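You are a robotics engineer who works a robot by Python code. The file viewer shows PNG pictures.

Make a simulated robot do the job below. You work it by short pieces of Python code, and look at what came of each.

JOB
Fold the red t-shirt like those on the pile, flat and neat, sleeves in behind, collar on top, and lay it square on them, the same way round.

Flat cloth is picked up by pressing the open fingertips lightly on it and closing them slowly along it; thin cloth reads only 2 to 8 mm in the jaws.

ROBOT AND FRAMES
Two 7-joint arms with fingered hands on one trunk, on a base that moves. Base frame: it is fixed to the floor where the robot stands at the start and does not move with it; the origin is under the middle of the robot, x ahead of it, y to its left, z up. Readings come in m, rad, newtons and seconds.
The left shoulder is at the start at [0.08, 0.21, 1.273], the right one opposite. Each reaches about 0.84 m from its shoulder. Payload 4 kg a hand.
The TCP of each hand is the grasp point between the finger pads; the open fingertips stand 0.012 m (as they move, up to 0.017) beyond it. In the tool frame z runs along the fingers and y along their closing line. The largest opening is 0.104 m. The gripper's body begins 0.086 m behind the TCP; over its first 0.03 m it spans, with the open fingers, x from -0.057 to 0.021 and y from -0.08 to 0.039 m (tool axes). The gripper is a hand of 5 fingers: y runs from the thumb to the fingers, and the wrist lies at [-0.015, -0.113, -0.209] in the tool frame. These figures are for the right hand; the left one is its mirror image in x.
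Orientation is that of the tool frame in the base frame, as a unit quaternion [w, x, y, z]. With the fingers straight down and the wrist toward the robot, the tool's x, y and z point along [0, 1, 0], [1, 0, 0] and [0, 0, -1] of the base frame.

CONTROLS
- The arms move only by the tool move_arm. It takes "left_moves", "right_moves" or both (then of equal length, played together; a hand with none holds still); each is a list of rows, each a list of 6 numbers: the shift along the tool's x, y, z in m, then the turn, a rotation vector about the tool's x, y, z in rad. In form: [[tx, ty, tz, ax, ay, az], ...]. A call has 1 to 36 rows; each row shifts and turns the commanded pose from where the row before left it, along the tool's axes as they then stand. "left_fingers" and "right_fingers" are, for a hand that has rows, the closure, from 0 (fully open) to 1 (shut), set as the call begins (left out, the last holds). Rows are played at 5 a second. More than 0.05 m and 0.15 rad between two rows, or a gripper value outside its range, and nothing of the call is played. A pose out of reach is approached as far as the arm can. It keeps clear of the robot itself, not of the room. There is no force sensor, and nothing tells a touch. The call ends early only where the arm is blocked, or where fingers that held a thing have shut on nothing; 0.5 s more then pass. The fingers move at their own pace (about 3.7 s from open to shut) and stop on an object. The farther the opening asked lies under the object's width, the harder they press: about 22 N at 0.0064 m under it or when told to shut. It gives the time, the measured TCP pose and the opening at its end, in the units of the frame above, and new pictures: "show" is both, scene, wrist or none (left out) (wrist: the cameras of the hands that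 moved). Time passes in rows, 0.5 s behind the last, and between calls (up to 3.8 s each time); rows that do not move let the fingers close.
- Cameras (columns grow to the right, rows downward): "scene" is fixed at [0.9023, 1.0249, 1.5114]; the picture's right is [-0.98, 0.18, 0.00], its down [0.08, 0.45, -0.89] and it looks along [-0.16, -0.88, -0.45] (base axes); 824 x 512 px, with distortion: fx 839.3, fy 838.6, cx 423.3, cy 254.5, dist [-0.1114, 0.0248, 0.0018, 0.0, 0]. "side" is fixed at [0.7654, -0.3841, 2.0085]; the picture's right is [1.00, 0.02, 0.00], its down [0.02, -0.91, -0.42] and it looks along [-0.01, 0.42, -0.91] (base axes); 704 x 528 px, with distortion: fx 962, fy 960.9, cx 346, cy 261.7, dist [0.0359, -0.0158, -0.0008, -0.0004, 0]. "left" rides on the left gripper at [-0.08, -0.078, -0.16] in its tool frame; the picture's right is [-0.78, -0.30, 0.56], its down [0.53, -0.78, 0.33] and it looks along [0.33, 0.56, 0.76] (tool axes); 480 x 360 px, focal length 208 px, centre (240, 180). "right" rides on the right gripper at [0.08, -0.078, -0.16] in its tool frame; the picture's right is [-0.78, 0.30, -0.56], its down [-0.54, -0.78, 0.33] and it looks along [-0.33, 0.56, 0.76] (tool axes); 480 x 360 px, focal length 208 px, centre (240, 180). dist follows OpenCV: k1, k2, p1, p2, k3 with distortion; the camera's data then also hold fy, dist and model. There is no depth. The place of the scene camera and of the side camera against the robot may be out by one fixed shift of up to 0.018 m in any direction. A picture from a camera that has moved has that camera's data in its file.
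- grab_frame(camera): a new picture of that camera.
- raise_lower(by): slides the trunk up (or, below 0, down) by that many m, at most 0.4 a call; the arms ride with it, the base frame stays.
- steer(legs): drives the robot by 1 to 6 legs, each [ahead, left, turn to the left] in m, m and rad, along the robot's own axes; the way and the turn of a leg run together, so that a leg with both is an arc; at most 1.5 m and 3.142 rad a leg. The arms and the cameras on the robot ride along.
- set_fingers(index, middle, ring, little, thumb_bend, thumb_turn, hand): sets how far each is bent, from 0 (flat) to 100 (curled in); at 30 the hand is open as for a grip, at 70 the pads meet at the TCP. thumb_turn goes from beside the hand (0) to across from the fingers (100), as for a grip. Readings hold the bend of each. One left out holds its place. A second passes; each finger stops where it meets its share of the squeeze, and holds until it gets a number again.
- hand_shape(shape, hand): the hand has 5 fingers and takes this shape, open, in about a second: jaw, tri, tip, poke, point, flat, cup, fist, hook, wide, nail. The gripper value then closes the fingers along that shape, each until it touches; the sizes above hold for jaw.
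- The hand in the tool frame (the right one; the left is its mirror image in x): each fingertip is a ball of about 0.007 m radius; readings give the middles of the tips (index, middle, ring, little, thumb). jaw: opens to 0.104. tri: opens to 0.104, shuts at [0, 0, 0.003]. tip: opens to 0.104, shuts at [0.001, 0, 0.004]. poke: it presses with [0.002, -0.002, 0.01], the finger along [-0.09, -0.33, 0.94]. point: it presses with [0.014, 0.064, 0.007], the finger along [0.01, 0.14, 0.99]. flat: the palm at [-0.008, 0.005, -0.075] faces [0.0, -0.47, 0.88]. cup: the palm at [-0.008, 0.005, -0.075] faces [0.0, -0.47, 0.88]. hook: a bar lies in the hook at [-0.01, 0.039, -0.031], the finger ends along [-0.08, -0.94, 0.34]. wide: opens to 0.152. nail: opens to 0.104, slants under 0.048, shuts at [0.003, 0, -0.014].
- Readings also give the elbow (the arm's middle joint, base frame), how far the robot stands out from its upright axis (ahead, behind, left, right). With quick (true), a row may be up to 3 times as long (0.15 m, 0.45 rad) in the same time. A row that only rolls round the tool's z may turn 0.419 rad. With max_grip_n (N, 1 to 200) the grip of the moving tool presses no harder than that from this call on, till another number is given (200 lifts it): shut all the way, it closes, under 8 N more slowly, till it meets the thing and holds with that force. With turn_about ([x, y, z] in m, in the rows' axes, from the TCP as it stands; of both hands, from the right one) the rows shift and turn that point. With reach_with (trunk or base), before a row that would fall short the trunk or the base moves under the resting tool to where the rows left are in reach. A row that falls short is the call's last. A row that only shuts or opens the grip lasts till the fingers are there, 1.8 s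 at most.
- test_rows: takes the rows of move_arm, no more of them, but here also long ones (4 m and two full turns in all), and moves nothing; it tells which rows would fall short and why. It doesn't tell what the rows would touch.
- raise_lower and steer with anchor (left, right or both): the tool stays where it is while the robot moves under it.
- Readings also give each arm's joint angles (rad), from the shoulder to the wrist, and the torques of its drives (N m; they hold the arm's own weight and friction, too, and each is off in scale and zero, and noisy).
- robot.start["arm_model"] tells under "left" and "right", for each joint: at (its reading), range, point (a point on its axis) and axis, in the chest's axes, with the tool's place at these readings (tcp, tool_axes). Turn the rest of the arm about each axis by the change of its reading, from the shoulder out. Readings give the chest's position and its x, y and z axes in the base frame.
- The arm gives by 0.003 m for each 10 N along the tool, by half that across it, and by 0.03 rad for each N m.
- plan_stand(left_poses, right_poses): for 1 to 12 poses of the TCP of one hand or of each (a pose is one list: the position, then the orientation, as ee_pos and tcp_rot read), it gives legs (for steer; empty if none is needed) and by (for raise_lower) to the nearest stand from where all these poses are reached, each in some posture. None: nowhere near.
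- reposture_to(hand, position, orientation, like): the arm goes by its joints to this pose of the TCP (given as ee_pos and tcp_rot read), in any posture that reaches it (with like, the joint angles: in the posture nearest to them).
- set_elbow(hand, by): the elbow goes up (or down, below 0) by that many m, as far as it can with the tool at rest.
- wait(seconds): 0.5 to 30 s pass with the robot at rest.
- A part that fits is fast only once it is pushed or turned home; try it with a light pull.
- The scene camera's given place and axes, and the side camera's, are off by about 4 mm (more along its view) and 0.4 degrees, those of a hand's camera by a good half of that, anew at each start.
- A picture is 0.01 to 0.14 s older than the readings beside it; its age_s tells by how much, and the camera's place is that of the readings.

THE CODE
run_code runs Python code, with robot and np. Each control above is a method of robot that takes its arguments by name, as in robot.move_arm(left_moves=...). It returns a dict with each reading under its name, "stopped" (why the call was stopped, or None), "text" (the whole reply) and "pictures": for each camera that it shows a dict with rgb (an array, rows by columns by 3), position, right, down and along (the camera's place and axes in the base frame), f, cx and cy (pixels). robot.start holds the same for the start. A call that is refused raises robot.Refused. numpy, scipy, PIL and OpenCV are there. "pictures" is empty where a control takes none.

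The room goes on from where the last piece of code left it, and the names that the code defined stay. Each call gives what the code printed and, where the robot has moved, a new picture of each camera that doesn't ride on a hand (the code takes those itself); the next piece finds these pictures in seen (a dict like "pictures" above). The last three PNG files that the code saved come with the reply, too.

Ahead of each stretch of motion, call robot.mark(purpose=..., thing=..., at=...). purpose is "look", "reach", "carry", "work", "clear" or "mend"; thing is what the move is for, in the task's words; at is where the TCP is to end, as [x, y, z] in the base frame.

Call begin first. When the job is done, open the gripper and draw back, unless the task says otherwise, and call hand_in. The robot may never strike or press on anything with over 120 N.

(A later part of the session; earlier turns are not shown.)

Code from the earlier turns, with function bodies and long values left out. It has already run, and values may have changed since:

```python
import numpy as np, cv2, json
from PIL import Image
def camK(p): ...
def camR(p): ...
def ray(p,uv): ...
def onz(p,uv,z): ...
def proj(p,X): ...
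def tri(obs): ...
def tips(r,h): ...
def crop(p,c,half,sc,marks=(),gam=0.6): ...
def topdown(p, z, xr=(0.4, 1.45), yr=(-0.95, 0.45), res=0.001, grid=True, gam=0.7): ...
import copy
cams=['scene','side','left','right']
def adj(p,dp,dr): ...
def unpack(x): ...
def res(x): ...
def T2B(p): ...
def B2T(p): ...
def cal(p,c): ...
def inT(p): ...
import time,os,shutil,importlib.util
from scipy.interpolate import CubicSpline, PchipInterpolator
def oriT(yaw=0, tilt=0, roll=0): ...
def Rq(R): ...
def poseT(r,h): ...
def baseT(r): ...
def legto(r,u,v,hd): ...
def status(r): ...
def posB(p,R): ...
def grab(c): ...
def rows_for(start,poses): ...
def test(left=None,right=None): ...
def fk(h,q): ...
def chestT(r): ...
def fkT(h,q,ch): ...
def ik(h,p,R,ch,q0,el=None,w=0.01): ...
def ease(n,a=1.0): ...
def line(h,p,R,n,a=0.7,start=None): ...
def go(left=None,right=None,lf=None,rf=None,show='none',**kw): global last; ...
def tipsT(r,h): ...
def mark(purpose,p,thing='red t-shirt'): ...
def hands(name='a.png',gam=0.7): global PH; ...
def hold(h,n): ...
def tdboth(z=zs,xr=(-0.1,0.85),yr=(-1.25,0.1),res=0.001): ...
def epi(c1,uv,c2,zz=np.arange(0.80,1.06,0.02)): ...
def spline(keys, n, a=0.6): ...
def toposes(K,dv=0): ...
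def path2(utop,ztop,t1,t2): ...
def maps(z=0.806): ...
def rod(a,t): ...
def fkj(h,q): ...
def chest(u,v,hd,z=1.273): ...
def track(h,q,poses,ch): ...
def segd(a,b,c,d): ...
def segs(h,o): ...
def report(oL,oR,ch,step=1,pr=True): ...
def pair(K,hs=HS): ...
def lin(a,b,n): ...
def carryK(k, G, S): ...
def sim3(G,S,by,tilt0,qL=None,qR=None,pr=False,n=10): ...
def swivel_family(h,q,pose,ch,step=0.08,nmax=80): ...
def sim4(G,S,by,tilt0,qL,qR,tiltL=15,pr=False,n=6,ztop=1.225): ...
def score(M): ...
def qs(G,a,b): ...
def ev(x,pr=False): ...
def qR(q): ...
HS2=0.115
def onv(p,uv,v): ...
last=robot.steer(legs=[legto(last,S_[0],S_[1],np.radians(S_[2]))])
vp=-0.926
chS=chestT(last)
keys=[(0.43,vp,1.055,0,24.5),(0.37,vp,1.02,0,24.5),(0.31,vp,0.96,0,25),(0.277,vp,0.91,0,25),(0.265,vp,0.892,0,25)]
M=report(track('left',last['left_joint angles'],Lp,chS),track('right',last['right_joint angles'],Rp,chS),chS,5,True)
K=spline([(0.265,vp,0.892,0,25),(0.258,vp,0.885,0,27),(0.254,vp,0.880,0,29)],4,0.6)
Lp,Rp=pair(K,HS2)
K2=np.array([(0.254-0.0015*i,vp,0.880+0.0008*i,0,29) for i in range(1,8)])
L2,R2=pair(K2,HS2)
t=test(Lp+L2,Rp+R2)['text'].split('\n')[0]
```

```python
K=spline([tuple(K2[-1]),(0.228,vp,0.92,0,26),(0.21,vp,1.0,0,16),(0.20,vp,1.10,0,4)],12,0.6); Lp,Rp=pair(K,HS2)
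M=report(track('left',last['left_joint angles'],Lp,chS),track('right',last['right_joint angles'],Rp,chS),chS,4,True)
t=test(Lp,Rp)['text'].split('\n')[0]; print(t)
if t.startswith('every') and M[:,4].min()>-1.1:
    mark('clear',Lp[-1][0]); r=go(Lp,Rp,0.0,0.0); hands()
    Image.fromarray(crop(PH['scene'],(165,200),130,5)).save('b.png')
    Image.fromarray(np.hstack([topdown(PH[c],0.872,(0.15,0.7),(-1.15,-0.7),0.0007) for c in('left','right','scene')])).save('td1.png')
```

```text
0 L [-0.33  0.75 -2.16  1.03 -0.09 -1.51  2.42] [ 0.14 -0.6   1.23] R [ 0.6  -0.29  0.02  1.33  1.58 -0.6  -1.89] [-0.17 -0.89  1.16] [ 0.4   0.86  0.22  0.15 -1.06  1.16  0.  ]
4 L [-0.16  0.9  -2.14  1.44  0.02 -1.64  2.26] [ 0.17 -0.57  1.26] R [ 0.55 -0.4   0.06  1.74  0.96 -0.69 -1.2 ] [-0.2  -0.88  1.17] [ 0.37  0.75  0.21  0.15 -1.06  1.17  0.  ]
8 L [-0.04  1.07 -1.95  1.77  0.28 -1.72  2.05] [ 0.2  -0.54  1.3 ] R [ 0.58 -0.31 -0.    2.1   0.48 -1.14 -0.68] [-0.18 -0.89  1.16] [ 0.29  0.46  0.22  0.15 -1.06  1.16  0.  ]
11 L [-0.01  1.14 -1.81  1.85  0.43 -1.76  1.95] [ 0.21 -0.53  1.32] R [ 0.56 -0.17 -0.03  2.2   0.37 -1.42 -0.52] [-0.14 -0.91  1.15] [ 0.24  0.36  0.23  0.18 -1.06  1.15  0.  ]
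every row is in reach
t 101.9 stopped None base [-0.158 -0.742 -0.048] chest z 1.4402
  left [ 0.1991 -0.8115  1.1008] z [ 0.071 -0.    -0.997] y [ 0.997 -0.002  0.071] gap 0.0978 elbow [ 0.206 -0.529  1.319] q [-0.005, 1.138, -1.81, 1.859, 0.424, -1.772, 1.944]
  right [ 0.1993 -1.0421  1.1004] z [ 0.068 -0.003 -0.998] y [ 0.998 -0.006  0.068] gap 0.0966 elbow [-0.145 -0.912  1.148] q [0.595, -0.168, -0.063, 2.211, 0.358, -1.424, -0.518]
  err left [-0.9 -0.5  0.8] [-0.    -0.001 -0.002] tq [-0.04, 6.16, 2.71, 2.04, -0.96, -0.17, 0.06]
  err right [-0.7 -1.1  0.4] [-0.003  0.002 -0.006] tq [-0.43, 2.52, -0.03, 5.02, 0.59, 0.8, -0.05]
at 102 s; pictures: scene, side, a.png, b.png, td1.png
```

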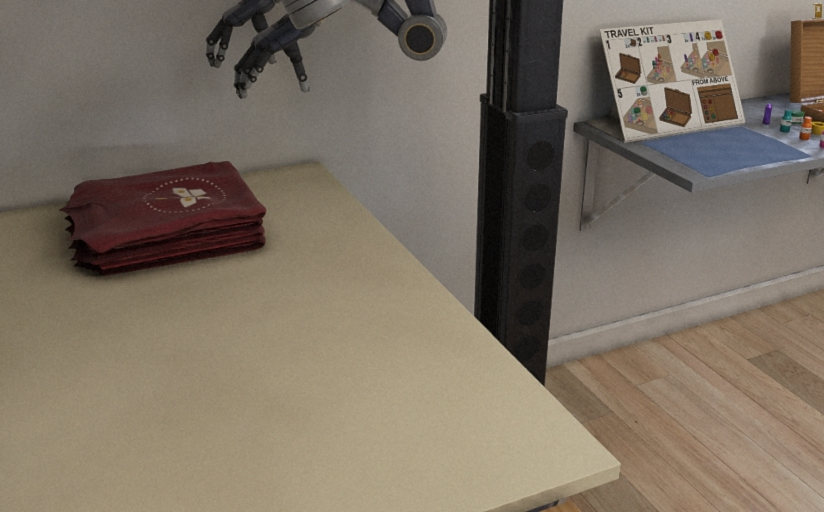

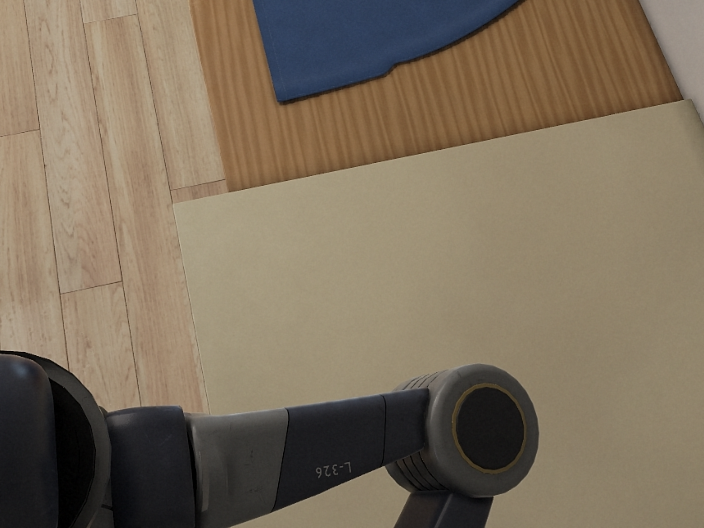

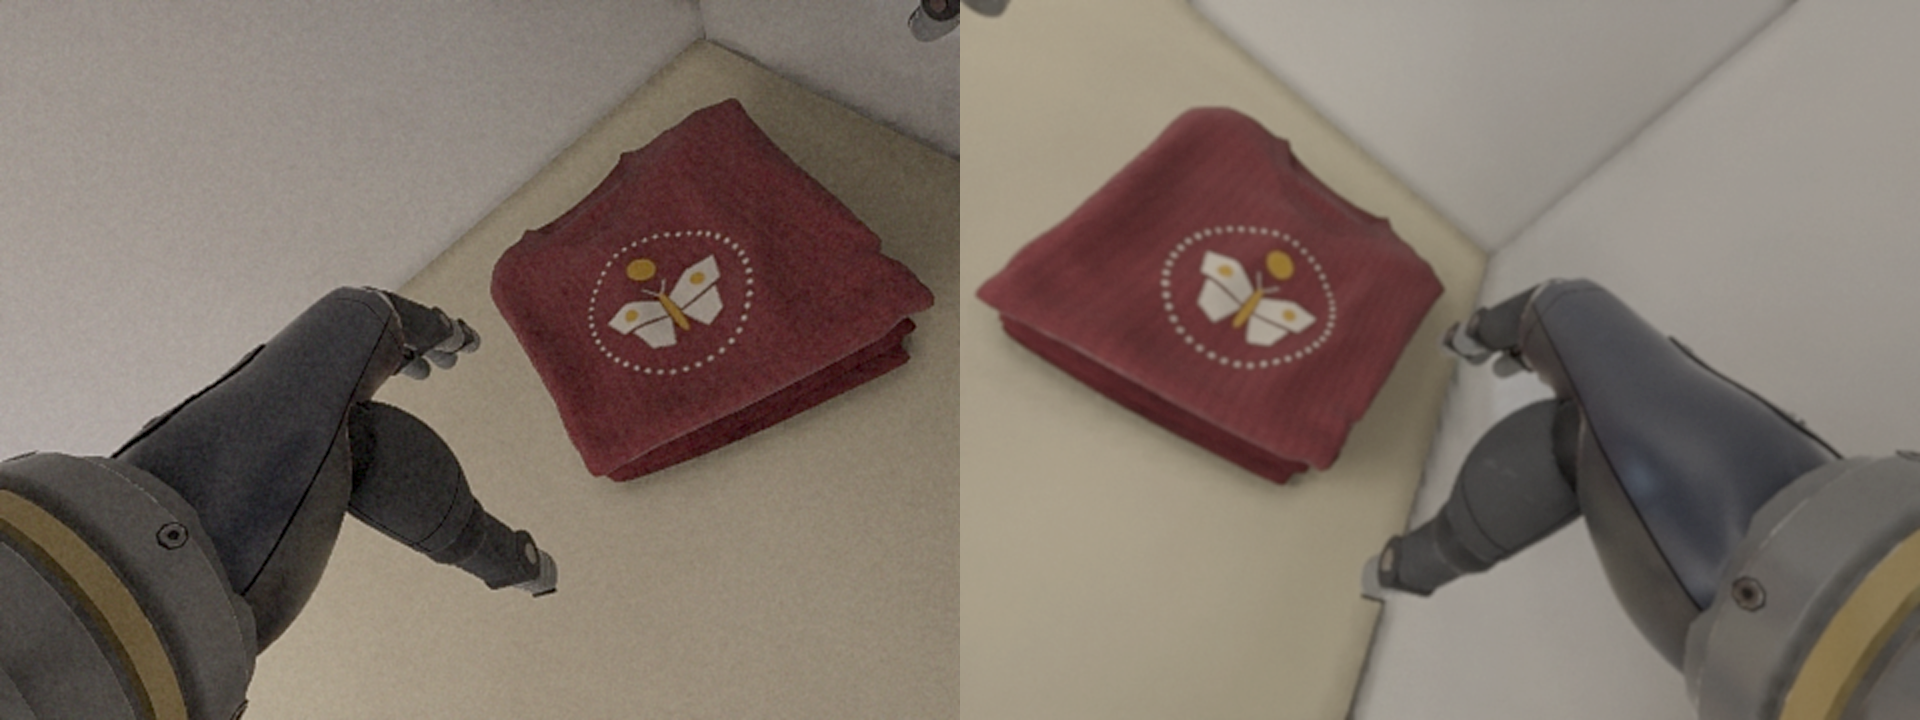

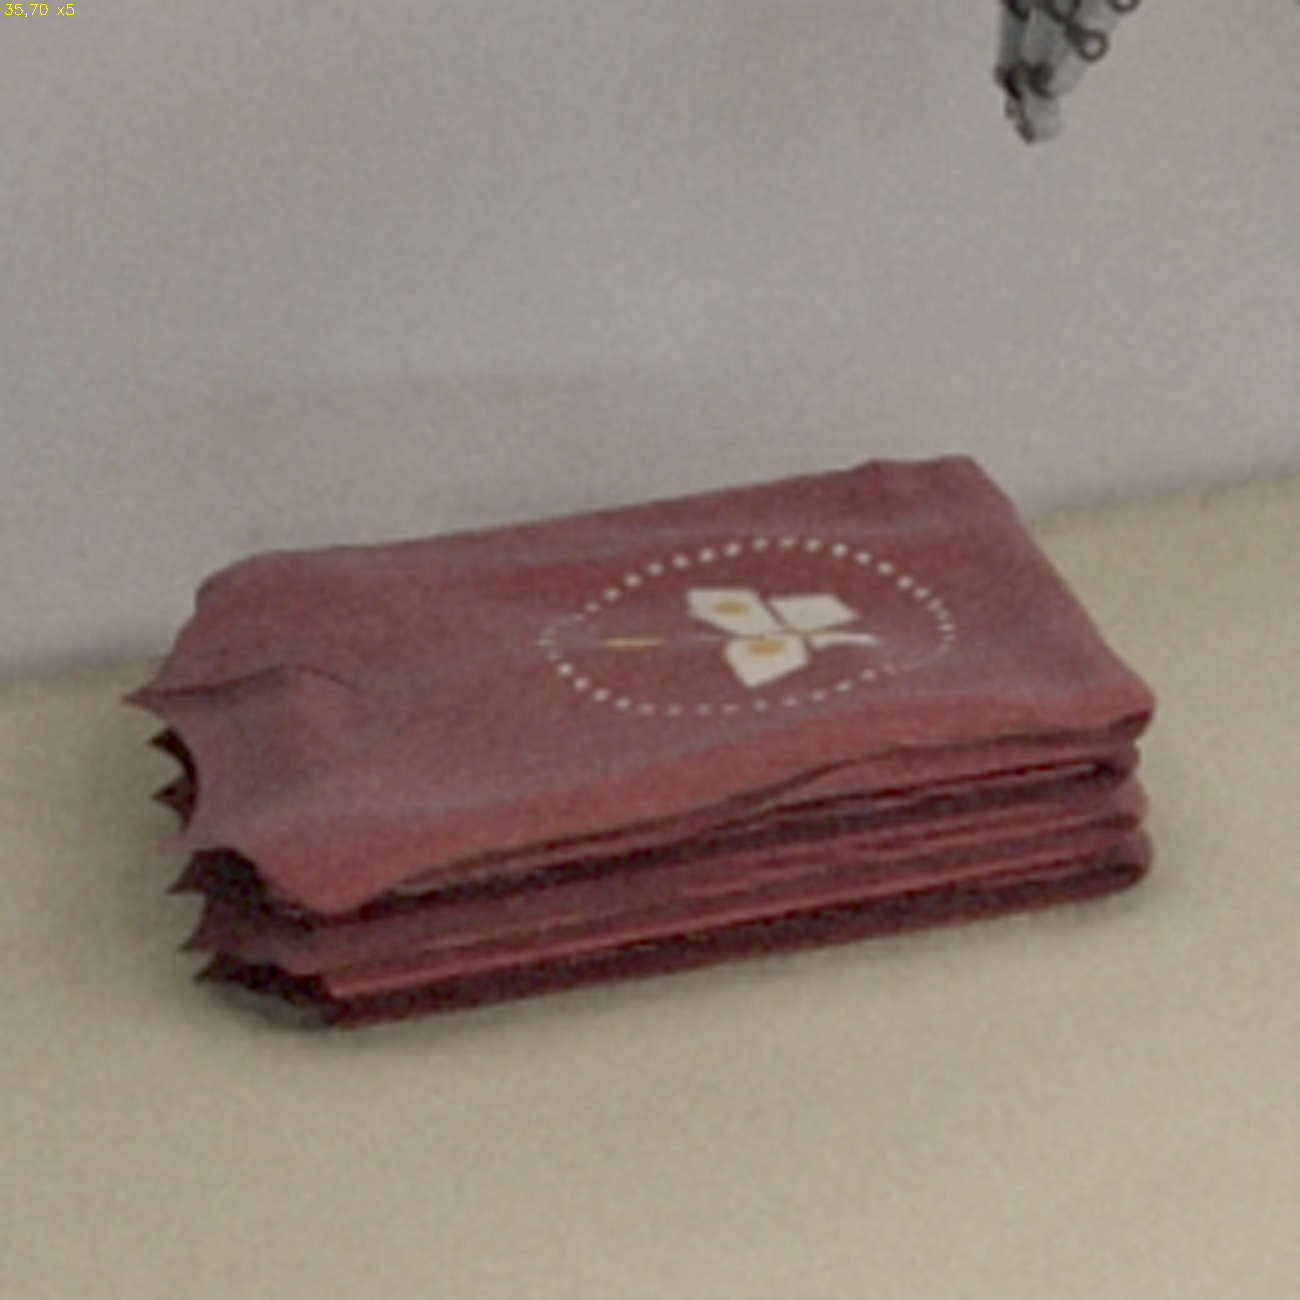

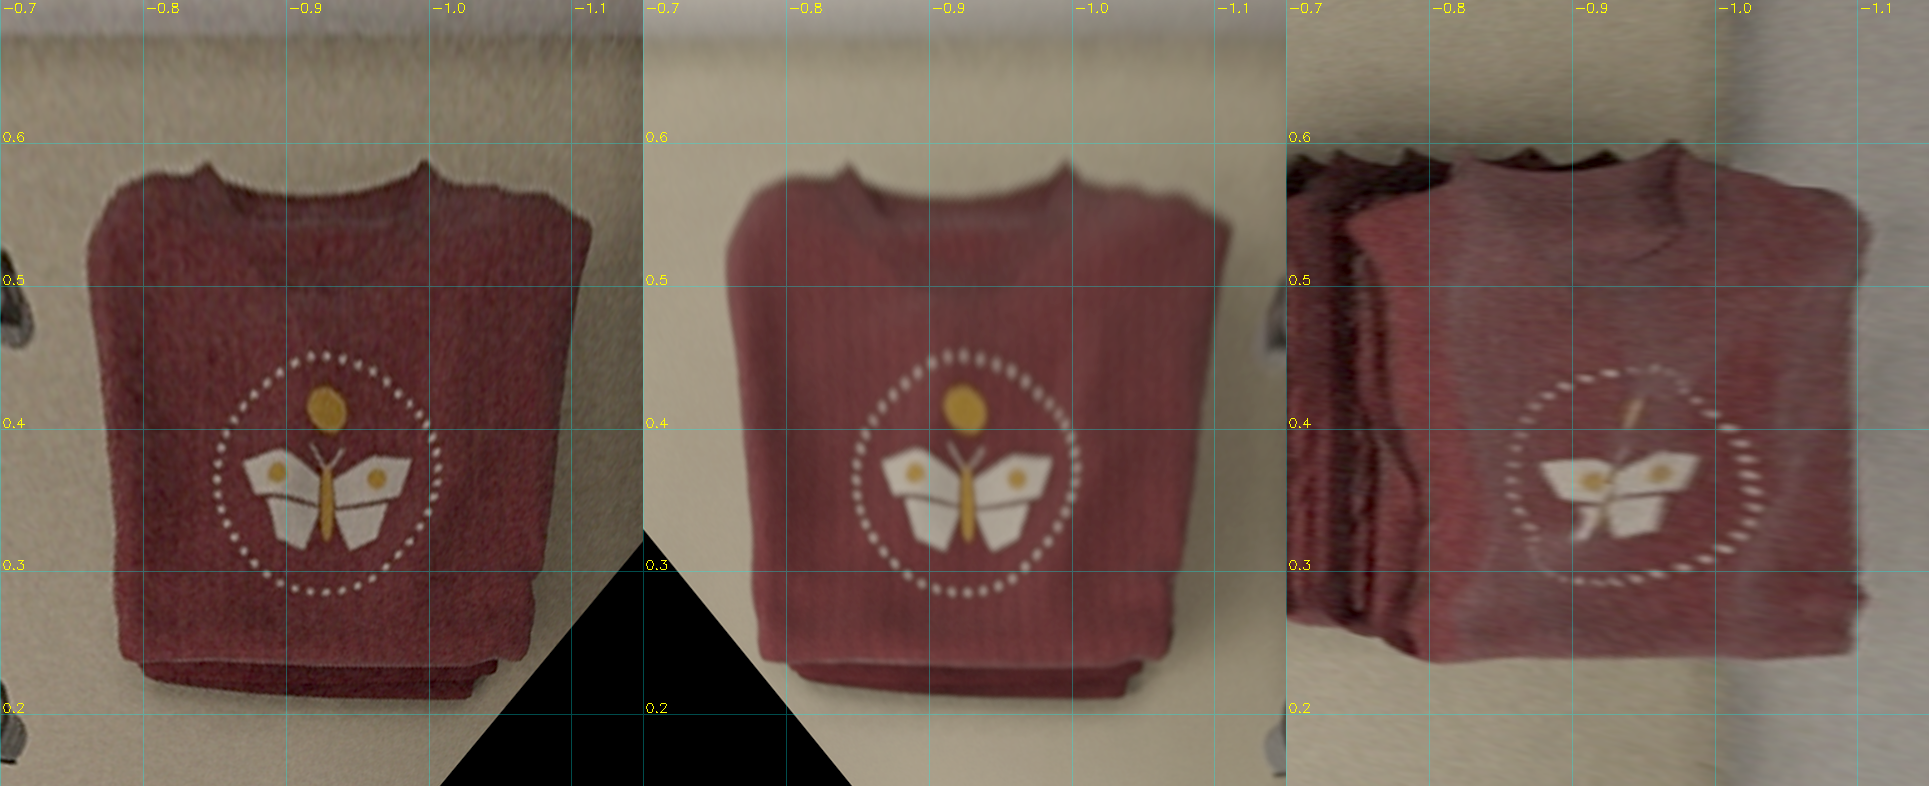

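```python
PF={c:PH[c] for c in cams}
src=r'''
import numpy as np, cv2, copy
from scipy.spatial import Delaunay, cKDTree
import scipy.sparse as sp
half=[(0,0.345),(0.05,0.350),(0.078,0.367),(0.095,0.351),(0.211,0.304),(0.381,0.194),(0.297,0.057),(0.25,0.078),(0.25,-0.336)]
POLY=np.array(half+[(-x,y) for x,y in half[:0:-1]])
def mesh(h=0.025):
    B=[]
    for a,b in zip(POLY,np.roll(POLY,-1,0)):
        n=max(1,int(round(np.linalg.norm(b-a)/h))); B+=[a+(b-a)*i/n for i in range(n)]
    pc=(POLY*1000).astype(np.float32); I=[]; rg=np.random.default_rng(1)
    for x in np.arange(-16,17)*h:
        for y in np.arange(-16,17)*h:
            if cv2.pointPolygonTest(pc,(float(x*1000),float(y*1000)),True)>h*550: I.append((x+rg.normal()*2e-4,y+rg.normal()*2e-4))
    U=np.array(B+I); T=Delaunay(U).simplices
    c=U[T].mean(1); e1=U[T[:,1]]-U[T[:,0]];e2=U[T[:,2]]-U[T[:,0]];A=(e1[:,0]*e2[:,1]-e1[:,1]*e2[:,0])/2
    T=T[np.array([cv2.pointPolygonTest(pc,(float(p[0]*1000),float(p[1]*1000)),True)>1 for p in c])&(abs(A)>2e-5)]
    return U,T
def cross(a,b): return np.stack([a[:,1]*b[:,2]-a[:,2]*b[:,1],a[:,2]*b[:,0]-a[:,0]*b[:,2],a[:,0]*b[:,1]-a[:,1]*b[:,0]],1)
def dot(a,b): return np.einsum('ij,ij->i',a,b)
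class Cloth:
    def __init__(s,c=0.018,mu=0.5,mut=0.5,h=0.025,th=0.003):
        s.U,s.T=U,T=mesh(h); n=s.n=len(U); s.h=h;s.th=th;s.mu=mu;s.mut=mut
        E={}
        for t in T:
            for i in range(3): E.setdefault(tuple(sorted((t[i],t[(i+1)%3]))),[]).append(t[(i+2)%3])
        s.E=np.array(list(E)); s.L=np.linalg.norm(U[s.E[:,0]]-U[s.E[:,1]],axis=1); m=len(s.E)
        s.D=sp.csr_matrix((np.r_[np.ones(m),-np.ones(m)],(np.r_[np.arange(m),np.arange(m)],np.r_[s.E[:,0],s.E[:,1]])),shape=(m,n)); s.DT=s.D.T.tocsr()
        cr=lambda a,b:abs(a[0]*b[1]-a[1]*b[0]); cot=lambda a,b:a@b/cr(a,b)
        r=[];cc=[];v=[]
        for (a,b),o in E.items():
            if len(o)==2:
                x0,x1,x2,x3=U[[a,b,o[0],o[1]]];e0=x1-x0;e1=x2-x0;e2=x3-x0;e3=x2-x1;e4=x3-x1
                c1,c2,c3,c4=cot(e0,e1),cot(e0,e2),cot(-e0,e3),cot(-e0,e4);K=np.array([c3+c4,c1+c2,-c1-c3,-c2-c4])
                Q=np.outer(K,K)/((cr(e0,e1)+cr(e0,e2))/2);idx=[a,b,o[0],o[1]]
                for i in range(4):
                    for j in range(4): r.append(idx[i]);cc.append(idx[j]);v.append(Q[i,j])
        s.Q=sp.csr_matrix((v,(r,cc)),shape=(n,n))*(0.2*9.81*c**3)
        s.m=0.2*0.44/n; s.adj=(abs(s.DT)@abs(s.D)).toarray()>0
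        s.X=np.c_[U,np.full(n,th/2)];s.V=np.zeros((n,3));s.keys=np.zeros(0,int);s.sg=np.zeros(0);s.ft=np.zeros((0,3));s.gt=np.zeros((n,3))
        s.box=None;s.t=0;s.k=0;s.caps=[];s.ct={}
    def pairs(s):
        X,T=s.X,s.T;C=X[T].mean(1)
        M=cKDTree(X).sparse_distance_matrix(cKDTree(C),s.h*0.95,output_type='ndarray');i=M['i'];j=M['j']
        ok=~(s.adj[i,T[j,0]]&s.adj[i,T[j,1]]|s.adj[i,T[j,0]]&s.adj[i,T[j,2]]|s.adj[i,T[j,1]]&s.adj[i,T[j,2]]);i=i[ok];j=j[ok]
        a=X[T[j,0]];e1=X[T[j,1]]-a;e2=X[T[j,2]]-a;p=X[i]-a;N=cross(e1,e2);A2=dot(N,N)+1e-16
        w1=dot(cross(p,e2),N)/A2;w2=dot(cross(e1,p),N)/A2;N/=np.sqrt(A2)[:,None];d=dot(p,N)
        W=np.c_[1-w1-w2,w1,w2];ok=(W.min(1)>-0.12)&(abs(d)<s.th+0.004)
        i,j,W,N,d=i[ok],j[ok],W[ok],N[ok],d[ok];key=i*10000+j;o=np.argsort(key);i,j,W,N,d,key=i[o],j[o],W[o],N[o],d[o],key[o]
        sg=np.sign(d);ft=np.zeros((len(i),3))
        if len(s.keys):
            q=np.minimum(np.searchsorted(s.keys,key),len(s.keys)-1);f=s.keys[q]==key;sg[f]=s.sg[q[f]];ft[f]=s.ft[q[f]]
        s.keys,s.sg,s.ft=key,sg,ft;s.N=N*sg[:,None];m=len(i)
        s.G=sp.csr_matrix((np.c_[np.ones(m),-W].ravel(),np.c_[i,T[j]].ravel(),np.arange(m+1)*4),shape=(m,s.n));s.GT=s.G.T.tocsr()
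    def fric(s,ft,N,fn,v,mu,dt,kt):
        ft=ft-kt*dt*v;ft-=N*dot(ft,N)[:,None];l=np.sqrt(dot(ft,ft))+1e-12
        return ft*np.minimum(1,mu*fn/l)[:,None]
    def run(s,dur,idx=None,fn=None,caps=None,dt=5e-4,gam=2.5):
        ns=int(dur/dt)
        for k in range(ns):
            if k%10==0:s.pairs()
            X,V=s.X,s.V;e=s.D@X;l=np.sqrt(dot(e,e));e/=l[:,None]
            F=s.DT@(e*(-(140*(l-s.L)+0.012*dot(s.D@V,e)))[:,None])-s.Q@(X+0.01*V)
            F[:,2]-=s.m*9.81
            if len(s.keys):
                v=s.G@V;pen=s.th-dot(s.G@X,s.N);f=np.maximum(0,12*pen-0.008*dot(v,s.N))*(pen>0)
                s.ft=s.fric(s.ft,s.N,f,v,s.mu,dt,10);F+=s.GT@(s.N*f[:,None]+s.ft)
            d=X[:,2].copy();N=np.zeros_like(X);N[:,2]=1
            if s.box is not None:
                q=X-np.clip(X,s.box[0],s.box[1]);db=np.sqrt(dot(q,q))+1e-9;b=db-0.01<d;d[b]=db[b]-0.01;N[b]=q[b]/db[b,None]
            pen=s.th/2-d;f=np.maximum(0,40*pen-0.03*dot(V,N))*(pen>0);s.gt=s.fric(s.gt,N,f,V,s.mut,dt,30);F+=N*f[:,None]+s.gt
            if caps:
                for ci,((a,b,r),(a2,b2,_)) in enumerate(zip(caps(k/ns),caps((k+1)/ns))):
                    ab=b-a;t=np.clip((X-a)@ab/(ab@ab),0,1);q=X-a-t[:,None]*ab;d=np.sqrt(dot(q,q));N=q/d[:,None];v=V-(a2-a)/dt
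                    pen=r-d;f=np.maximum(0,30*pen)*(pen>0);s.ct[ci]=s.fric(s.ct.get(ci,np.zeros_like(X)),N,f,v,1.0,dt,20);F+=N*f[:,None]+s.ct[ci]
            V+=dt*(F/s.m-gam*V)
            if idx is not None: V[idx]=(fn((k+1)/ns)-X[idx])/dt
            X+=dt*V
        s.t+=dur
    def move(s,dur,idx,disp):
        X0=s.X[idx].copy();s.run(dur,idx,lambda t:X0+disp(3*t*t-2*t**3))
    def draw(s,R=np.eye(3),c=(0,0,0),sc=900,size=(480,480)):
        Y=(s.X-np.array(c))@np.array(R).T;im=np.full((size[1],size[0],3),225,np.uint8);T=s.T
        uv=np.c_[size[0]/2+Y[:,0]*sc,size[1]/2-Y[:,1]*sc];N=cross(Y[T[:,1]]-Y[T[:,0]],Y[T[:,2]]-Y[T[:,0]]);N/=np.linalg.norm(N,axis=1,keepdims=True)
        zb=np.full(im.shape[:2],-9.);cu=s.U[T].mean(1)
        for j,t in enumerate(T):
            p=uv[t];x0,y0=np.maximum(np.floor(p.min(0)).astype(int),0);x1,y1=np.minimum(np.ceil(p.max(0)).astype(int)+1,size)
            if x1<=x0 or y1<=y0:continue
            M=np.c_[p,np.ones(3)].T
            if abs(np.linalg.det(M))<1e-3:continue
            gx,gy=np.meshgrid(np.arange(x0,x1),np.arange(y0,y1));w=np.stack([gx,gy,np.ones_like(gx)],-1)@np.linalg.inv(M).T
            z=w@Y[t,2];m=(w.min(-1)>=0)&(z>zb[y0:y1,x0:x1]);zb[y0:y1,x0:x1][m]=z[m]
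            col=np.array((200,60,60) if abs(cu[j,0])<0.14 else (230,140,60) if (abs(cu[j,0])<0.215 or cu[j,1]<0.078 and abs(cu[j,0])<0.25) else (60,160,90) if cu[j,0]>0 else (70,110,220))
            im[y0:y1,x0:x1][m]=col*(0.35+0.65*abs(N[j]@np.array([0.45,0.3,0.84])))
        return im
def strip(s,a=0.142):
    x=s.U[:,0];X=s.X;t=s.th*1.15;X[:,2]=s.th/2+2*t+0.001
    for sg,z in((-1,s.th/2),(1,s.th/2+t)):
        m=sg*x>a;X[m,0]=sg*(2*a-sg*x[m]);X[m,2]=z
'''
open('mycloth.py','w').write(src)
import importlib,sys; sys.path.insert(0,os.getcwd())
import mycloth as mc; importlib.reload(mc)
t0=time.time(); s=mc.Cloth(c=0.018); mc.strip(s,0.1375); s.run(1.0,gam=8); print(s.n,len(s.keys),time.time()-t0,s.X.min(0).round(3),s.X.max(0).round(3),abs(s.V).max())
Image.fromarray(np.hstack([s.draw(size=(400,720)),s.draw(np.diag([-1,1,-1]),size=(400,720))])).save('a.png')
```

```text
630 2043 0.9904766082763672 [-0.124 -0.336  0.001] [0.101 0.366 0.036] 0.1605965026304351
at 102 s; pictures: a.png
```

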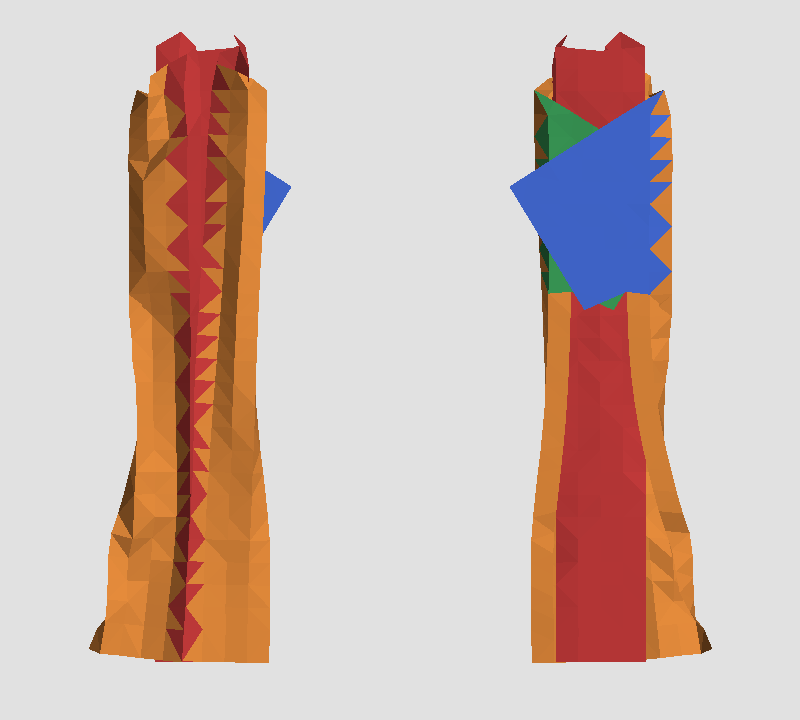

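```python
def newstrip(c,mu=0.5,mut=0.5,h=0.0235):
    s=mc.Cloth(c=c,mu=mu,mut=mut,h=h); a=6*h if h<0.025 else 5*h
    x=s.U[:,0]; t=s.th*1.15; s.X[:,2]=s.th/2+2*t+0.001
    for sg,z in((-1,s.th/2),(1,s.th/2+t)):
        m=sg*x>a+0.002; s.X[m,0]=sg*(2*a-sg*x[m]); s.X[m,2]=z
    s.run(0.15,gam=600); s.run(0.3,gam=60); s.run(0.5,gam=10); return s
RS=np.array([[0,1,0],[0,0,1],[1,0,0.]]); RF=np.array([[1,0,0],[0,0,1],[0,-1,0.]])
def ext(s):
    out=[]
    for y0,y1 in((0.27,0.37),(0.15,0.2),(-0.03,0.03),(-0.34,-0.28)):
        m=(s.U[:,1]>y0)&(s.U[:,1]<y1); out.append((round(s.X[m,0].min(),3),round(s.X[m,0].max(),3)))
    return [tuple(map(float,o)) for o in out]
def midpinch(s,xs=0.113,layers='all'):
    X=s.X;idx=np.where((abs(abs(X[:,0])-xs)<0.015)&(abs(abs(s.U[:,1])-0.0235)<0.006)&((abs(s.U[:,0])<0.142)|(layers=='all')))[0]
    top=abs(s.U[idx,0])<0.142; tgt=X[idx].copy(); tgt[:,1]=np.sign(s.U[idx,1])*np.where(top,0.005,0.0018); tgt[:,2]=0.006
    mid=np.where((abs(s.U[:,1])<0.005))[0]; s.V[mid,2]+=0.3; s.X[mid,2]+=0.004
    d=tgt-X[idx]; s.move(0.8,idx,lambda t:d*t); return idx
def path(keys):
    K=np.array(keys,float);d=np.r_[0,np.cumsum(np.linalg.norm(np.diff(K,axis=0),axis=1))];f=PchipInterpolator(d/d[-1],K-K[0]);tt=np.linspace(0,1,200);Y=f(tt)
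    return lambda t:np.array([np.interp(t,tt,Y[:,i]) for i in range(3)])
BOX=(np.array([-0.13,-0.005,-1]),np.array([0.13,0.31,0.04]))  # pile: near edge y=-0.015
def halffold(s,xs=0.113,layers='all',pics=None):
    idx=midpinch(s,xs,layers); s.move(3.0,idx,path([(0,0,0),(0,0.015,0.12),(0,0.015,0.41)])); s.move(2.0,idx,path([(0,0,0),(0,0.365,0.01)])); s.run(0.5,idx,lambda t,X0=s.X[idx].copy():X0)
    print('hang',ext(s))
    if pics is not None: pics+=[s.draw(np.diag([-1,1,-1])@RF,(0,0.38,0.25)),s.draw(RS,(0,0.38,0.25))]
    s.box=BOX
    s.move(4.0,idx,path([(0,.632,1.232),(0,.612,1.195),(0,.575,1.166),(0,.5,1.115),(0,.43,1.055),(0,.37,1.02),(0,.31,.96),(0,.277,.91),(0,.254,.878)])); s.run(1.0,gam=5)
    print('laid',ext(s),'top',s.X[:,2].max().round(3),s.X[:,1].min().round(3),s.X[:,1].max().round(3))
    return s
def under(s,c=(0,0.17,0.05)):
    s2=copy.copy(s); s2.T=s.T[(s.U[s.T].mean(1)[:,1]>0)]; return s2.draw(np.diag([-1,1,-1]),c)[:,::-1]
ims=[];ST={};LAID={}
for c in(0.013,0.02,0.03):
    t0=time.time(); s=newstrip(c); print(c,ext(s),s.X[:,2].max().round(4)); ST[c]=copy.deepcopy(s); p=[]
    halffold(s,pics=p); LAID[c]=s; ims.append(np.hstack(p+[s.draw(c=(0,0.17,0)),under(s)])); print(time.time()-t0)
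Image.fromarray(np.vstack(ims)).save('a.png')
```

```text
0.013 [(-0.141, 0.141), (-0.141, 0.141), (-0.141, 0.141), (-0.141, 0.141)] 0.0244
hang [(-0.164, 0.163), (-0.15, 0.155), (-0.141, 0.14), (-0.156, 0.151)]
laid [(-0.161, 0.161), (-0.151, 0.145), (-0.146, 0.137), (-0.16, 0.158)] top 0.102 -0.014 0.332
14.0950927734375
0.02 [(-0.141, 0.141), (-0.141, 0.141), (-0.141, 0.141), (-0.141, 0.141)] 0.0244
hang [(-0.14, 0.18), (-0.14, 0.157), (-0.142, 0.14), (-0.141, 0.142)]
laid [(-0.162, 0.184), (-0.142, 0.159), (-0.138, 0.139), (-0.172, 0.16)] top 0.102 -0.011 0.333
15.28848123550415
0.03 [(-0.141, 0.141), (-0.141, 0.141), (-0.141, 0.141), (-0.141, 0.141)] 0.0244
hang [(-0.158, 0.17), (-0.147, 0.154), (-0.143, 0.141), (-0.144, 0.143)]
laid [(-0.176, 0.18), (-0.153, 0.162), (-0.138, 0.144), (-0.175, 0.17)] top 0.127 -0.015 0.345
15.408756256103516
at 102 s; pictures: a.png
```

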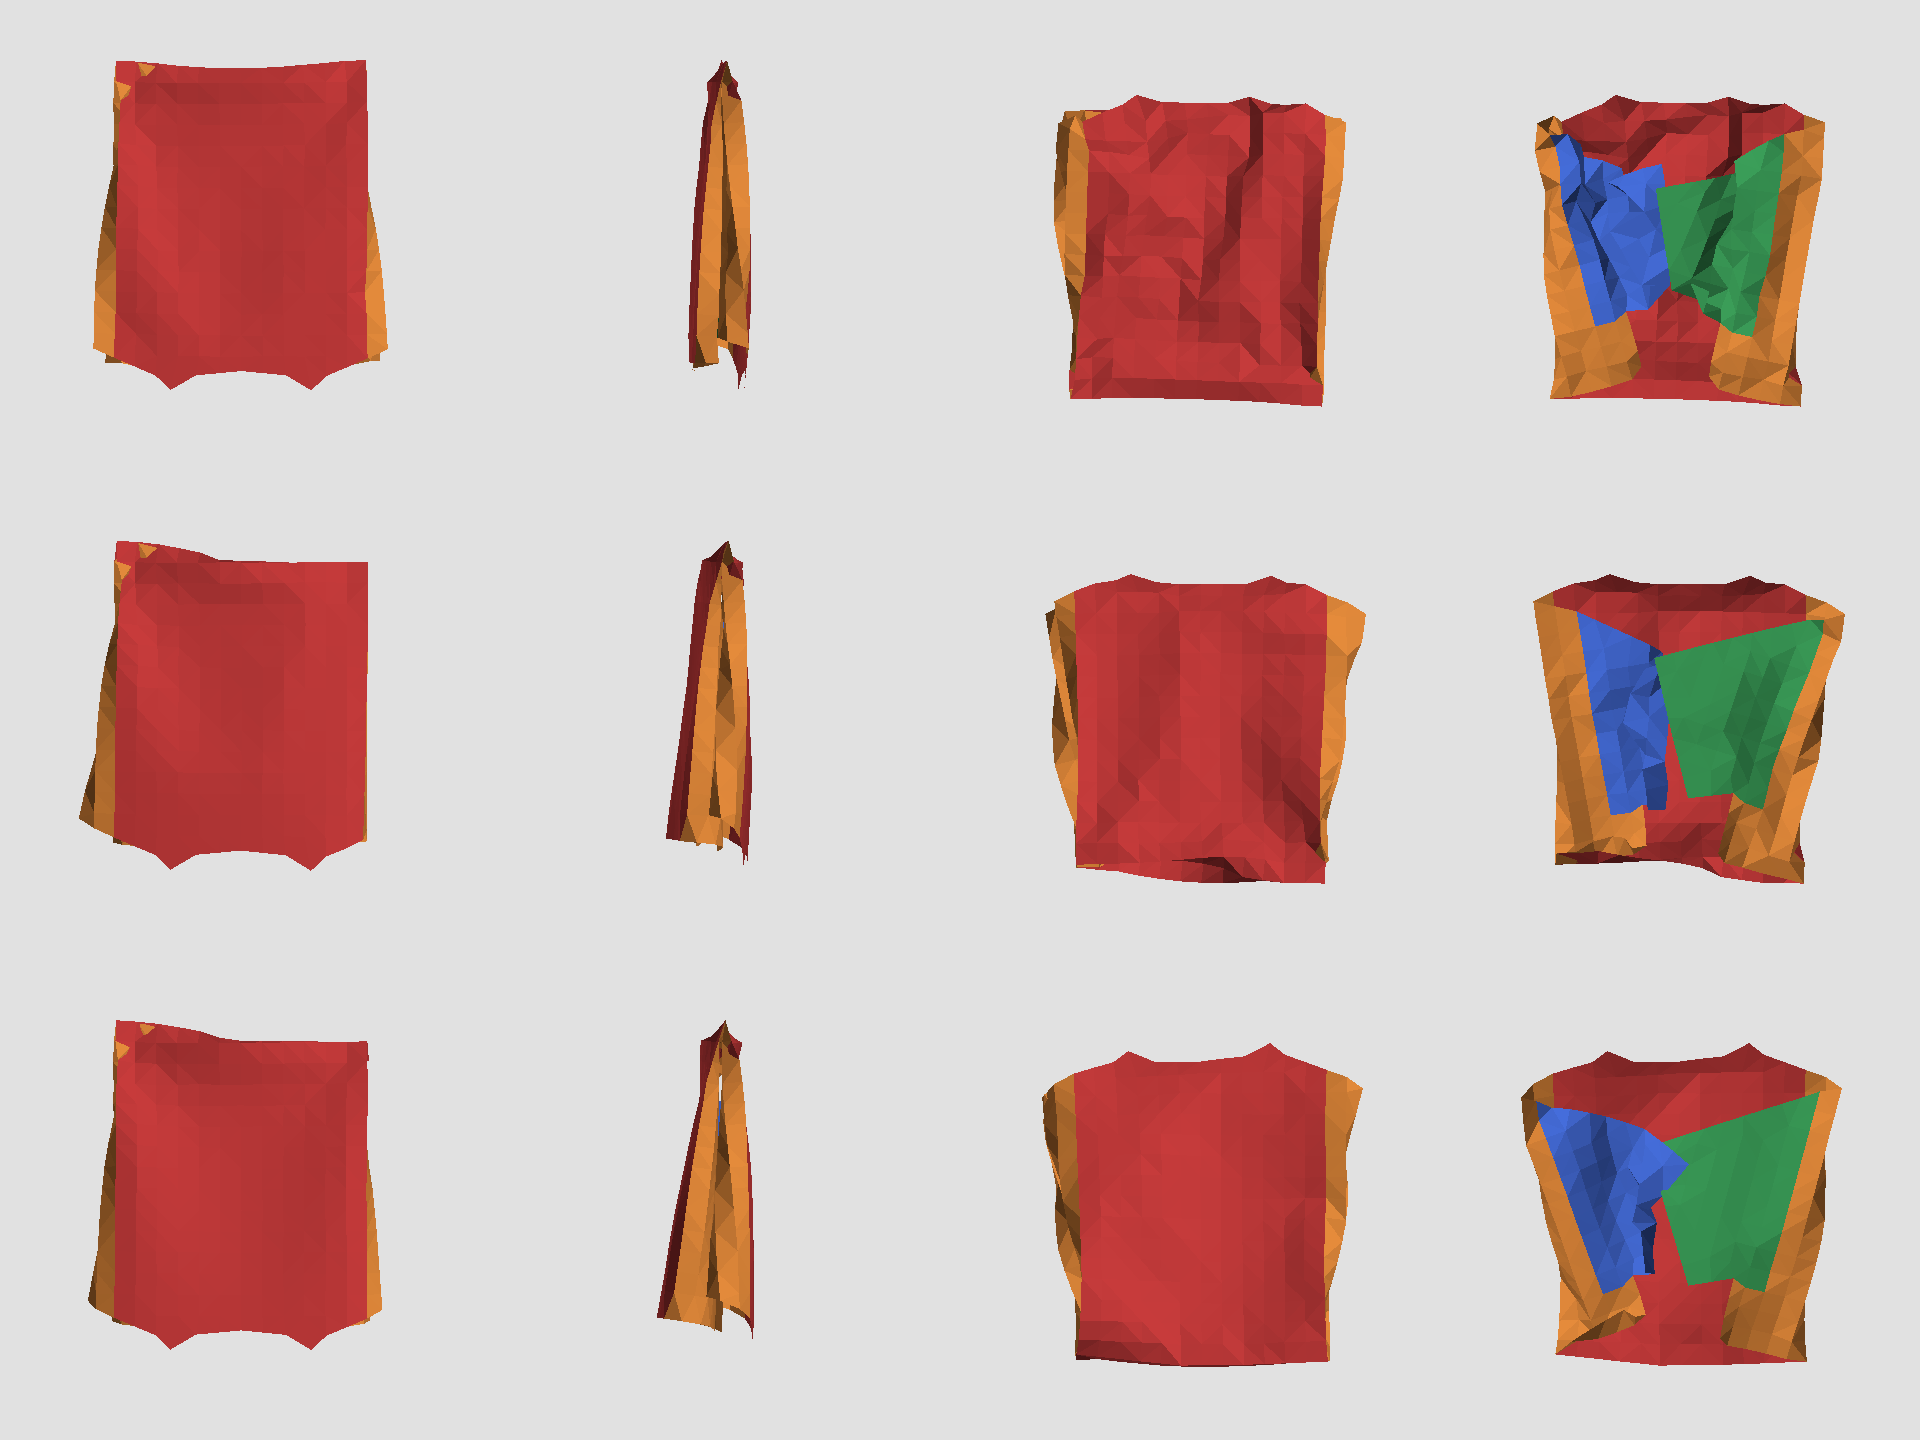

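```python
def pick(s,x,y,r=0.018,which='all'):
    d=np.hypot(abs(s.X[:,0])-x,s.X[:,1]-y); m=d<r
    if which=='body': m&=(s.U[:,1]>0)&(abs(s.U[:,0])<0.15)
    if which=='body+hem': m&=(s.U[:,1]<0)|(abs(s.U[:,0])<0.15)
    if which=='collar': m&=(s.U[:,1]>0)
    return np.where(m)[0]
def rigid(s,dur,idx,keys):
    # keys: (dy,dz,pitch) relative to the grip as it is
    K=np.array(keys,float); d=np.r_[0,np.cumsum(np.linalg.norm(np.diff(K[:,:2],axis=0),axis=1)+1e-4)]; f=PchipInterpolator(d/d[-1],K); tt=np.linspace(0,1,300);Y=f(tt)
    X0=s.X[idx].copy(); c=X0.mean(0); c[0]=0; Q=X0-c
    def fn(t):
        t=3*t*t-2*t**3; a=[np.interp(t,tt,Y[:,i])-K[0,i] for i in range(3)]; co,si=np.cos(np.radians(a[2])),np.sin(np.radians(a[2]))
        return c+np.c_[Q[:,0],Q[:,1]*co-Q[:,2]*si+a[0],Q[:,1]*si+Q[:,2]*co+a[1]]
    s.run(dur,idx,fn)
def arc(R,a0,a1,n=7,k=1.0): return [(R*np.cos(np.radians(a))-R,R*np.sin(np.radians(a)),a*k) for a in np.linspace(a0,a1,n)]
def summ(s,name):
    z=s.X[:,2]-0.05; print(name,ext(s),'w',round(np.ptp(s.X[:,0]),3),'y',s.X[:,1].min().round(3),s.X[:,1].max().round(3),'z95',np.percentile(z,95).round(3),z.max().round(3))
def views(s): return [s.draw(c=(0,0.17,0),size=(380,400)),cv2.resize(under(s)[40:440,50:430],(380,400))]
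ims=[]
for name,which,ang in(('M1 body+hem 90','body+hem',90),('M1 all 90','all',90),('M3 body 90','body',90),('M4 body 130','body',130)):
    s=copy.deepcopy(LAID[0.02]); idx=pick(s,0.113,0.305,0.02,which); print(s.U[idx].round(2).tolist())
    R=0.315; rigid(s,3.0,idx,arc(R,0,ang,k=0.7)); s.run(0.7,idx,lambda t,X0=s.X[idx].copy():X0)
    p=[s.draw(np.diag([-1,1,-1])@RF,(0,0,0.22),size=(380,400)),s.draw(RS,(0,0,0.22),size=(380,400))]
    rigid(s,2.5,idx,arc(R,ang,0,k=0.7)); s.run(0.8,gam=5); summ(s,name); ims.append(np.hstack(p+views(s)))
Image.fromarray(np.vstack(ims)).save('a.png')
```

```text
[[0.12, 0.34], [0.23, -0.34], [0.13, -0.34], [0.11, -0.34], [-0.11, -0.34], [-0.25, -0.34], [-0.12, 0.34], [-0.12, 0.31], [0.12, 0.31]]
M1 body+hem 90 [(-0.137, 0.181), (-0.139, 0.155), (-0.136, 0.143), (-0.156, 0.151)] w 0.346 y 0.009 0.35 z95 0.044 0.061
[[0.12, 0.34], [0.23, -0.34], [0.13, -0.34], [0.11, -0.34], [-0.11, -0.34], [-0.25, -0.34], [-0.21, 0.3], [-0.12, 0.34], [-0.12, 0.31], [0.12, 0.31]]
M1 all 90 [(-0.154, 0.178), (-0.132, 0.169), (-0.131, 0.15), (-0.148, 0.155)] w 0.332 y 0.025 0.353 z95 0.054 0.072
[[0.12, 0.34], [-0.12, 0.34], [-0.12, 0.31], [0.12, 0.31]]
M3 body 90 [(-0.144, 0.13), (-0.168, 0.138), (-0.13, 0.144), (-0.165, 0.138)] w 0.32 y -0.002 0.331 z95 0.057 0.087
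[[0.12, 0.34], [-0.12, 0.34], [-0.12, 0.31], [0.12, 0.31]]
M4 body 130 [(-0.109, 0.126), (-0.121, 0.128), (-0.128, 0.147), (-0.097, 0.134)] w 0.284 y -0.018 0.329 z95 0.062 0.077
at 102 s; pictures: a.png
```

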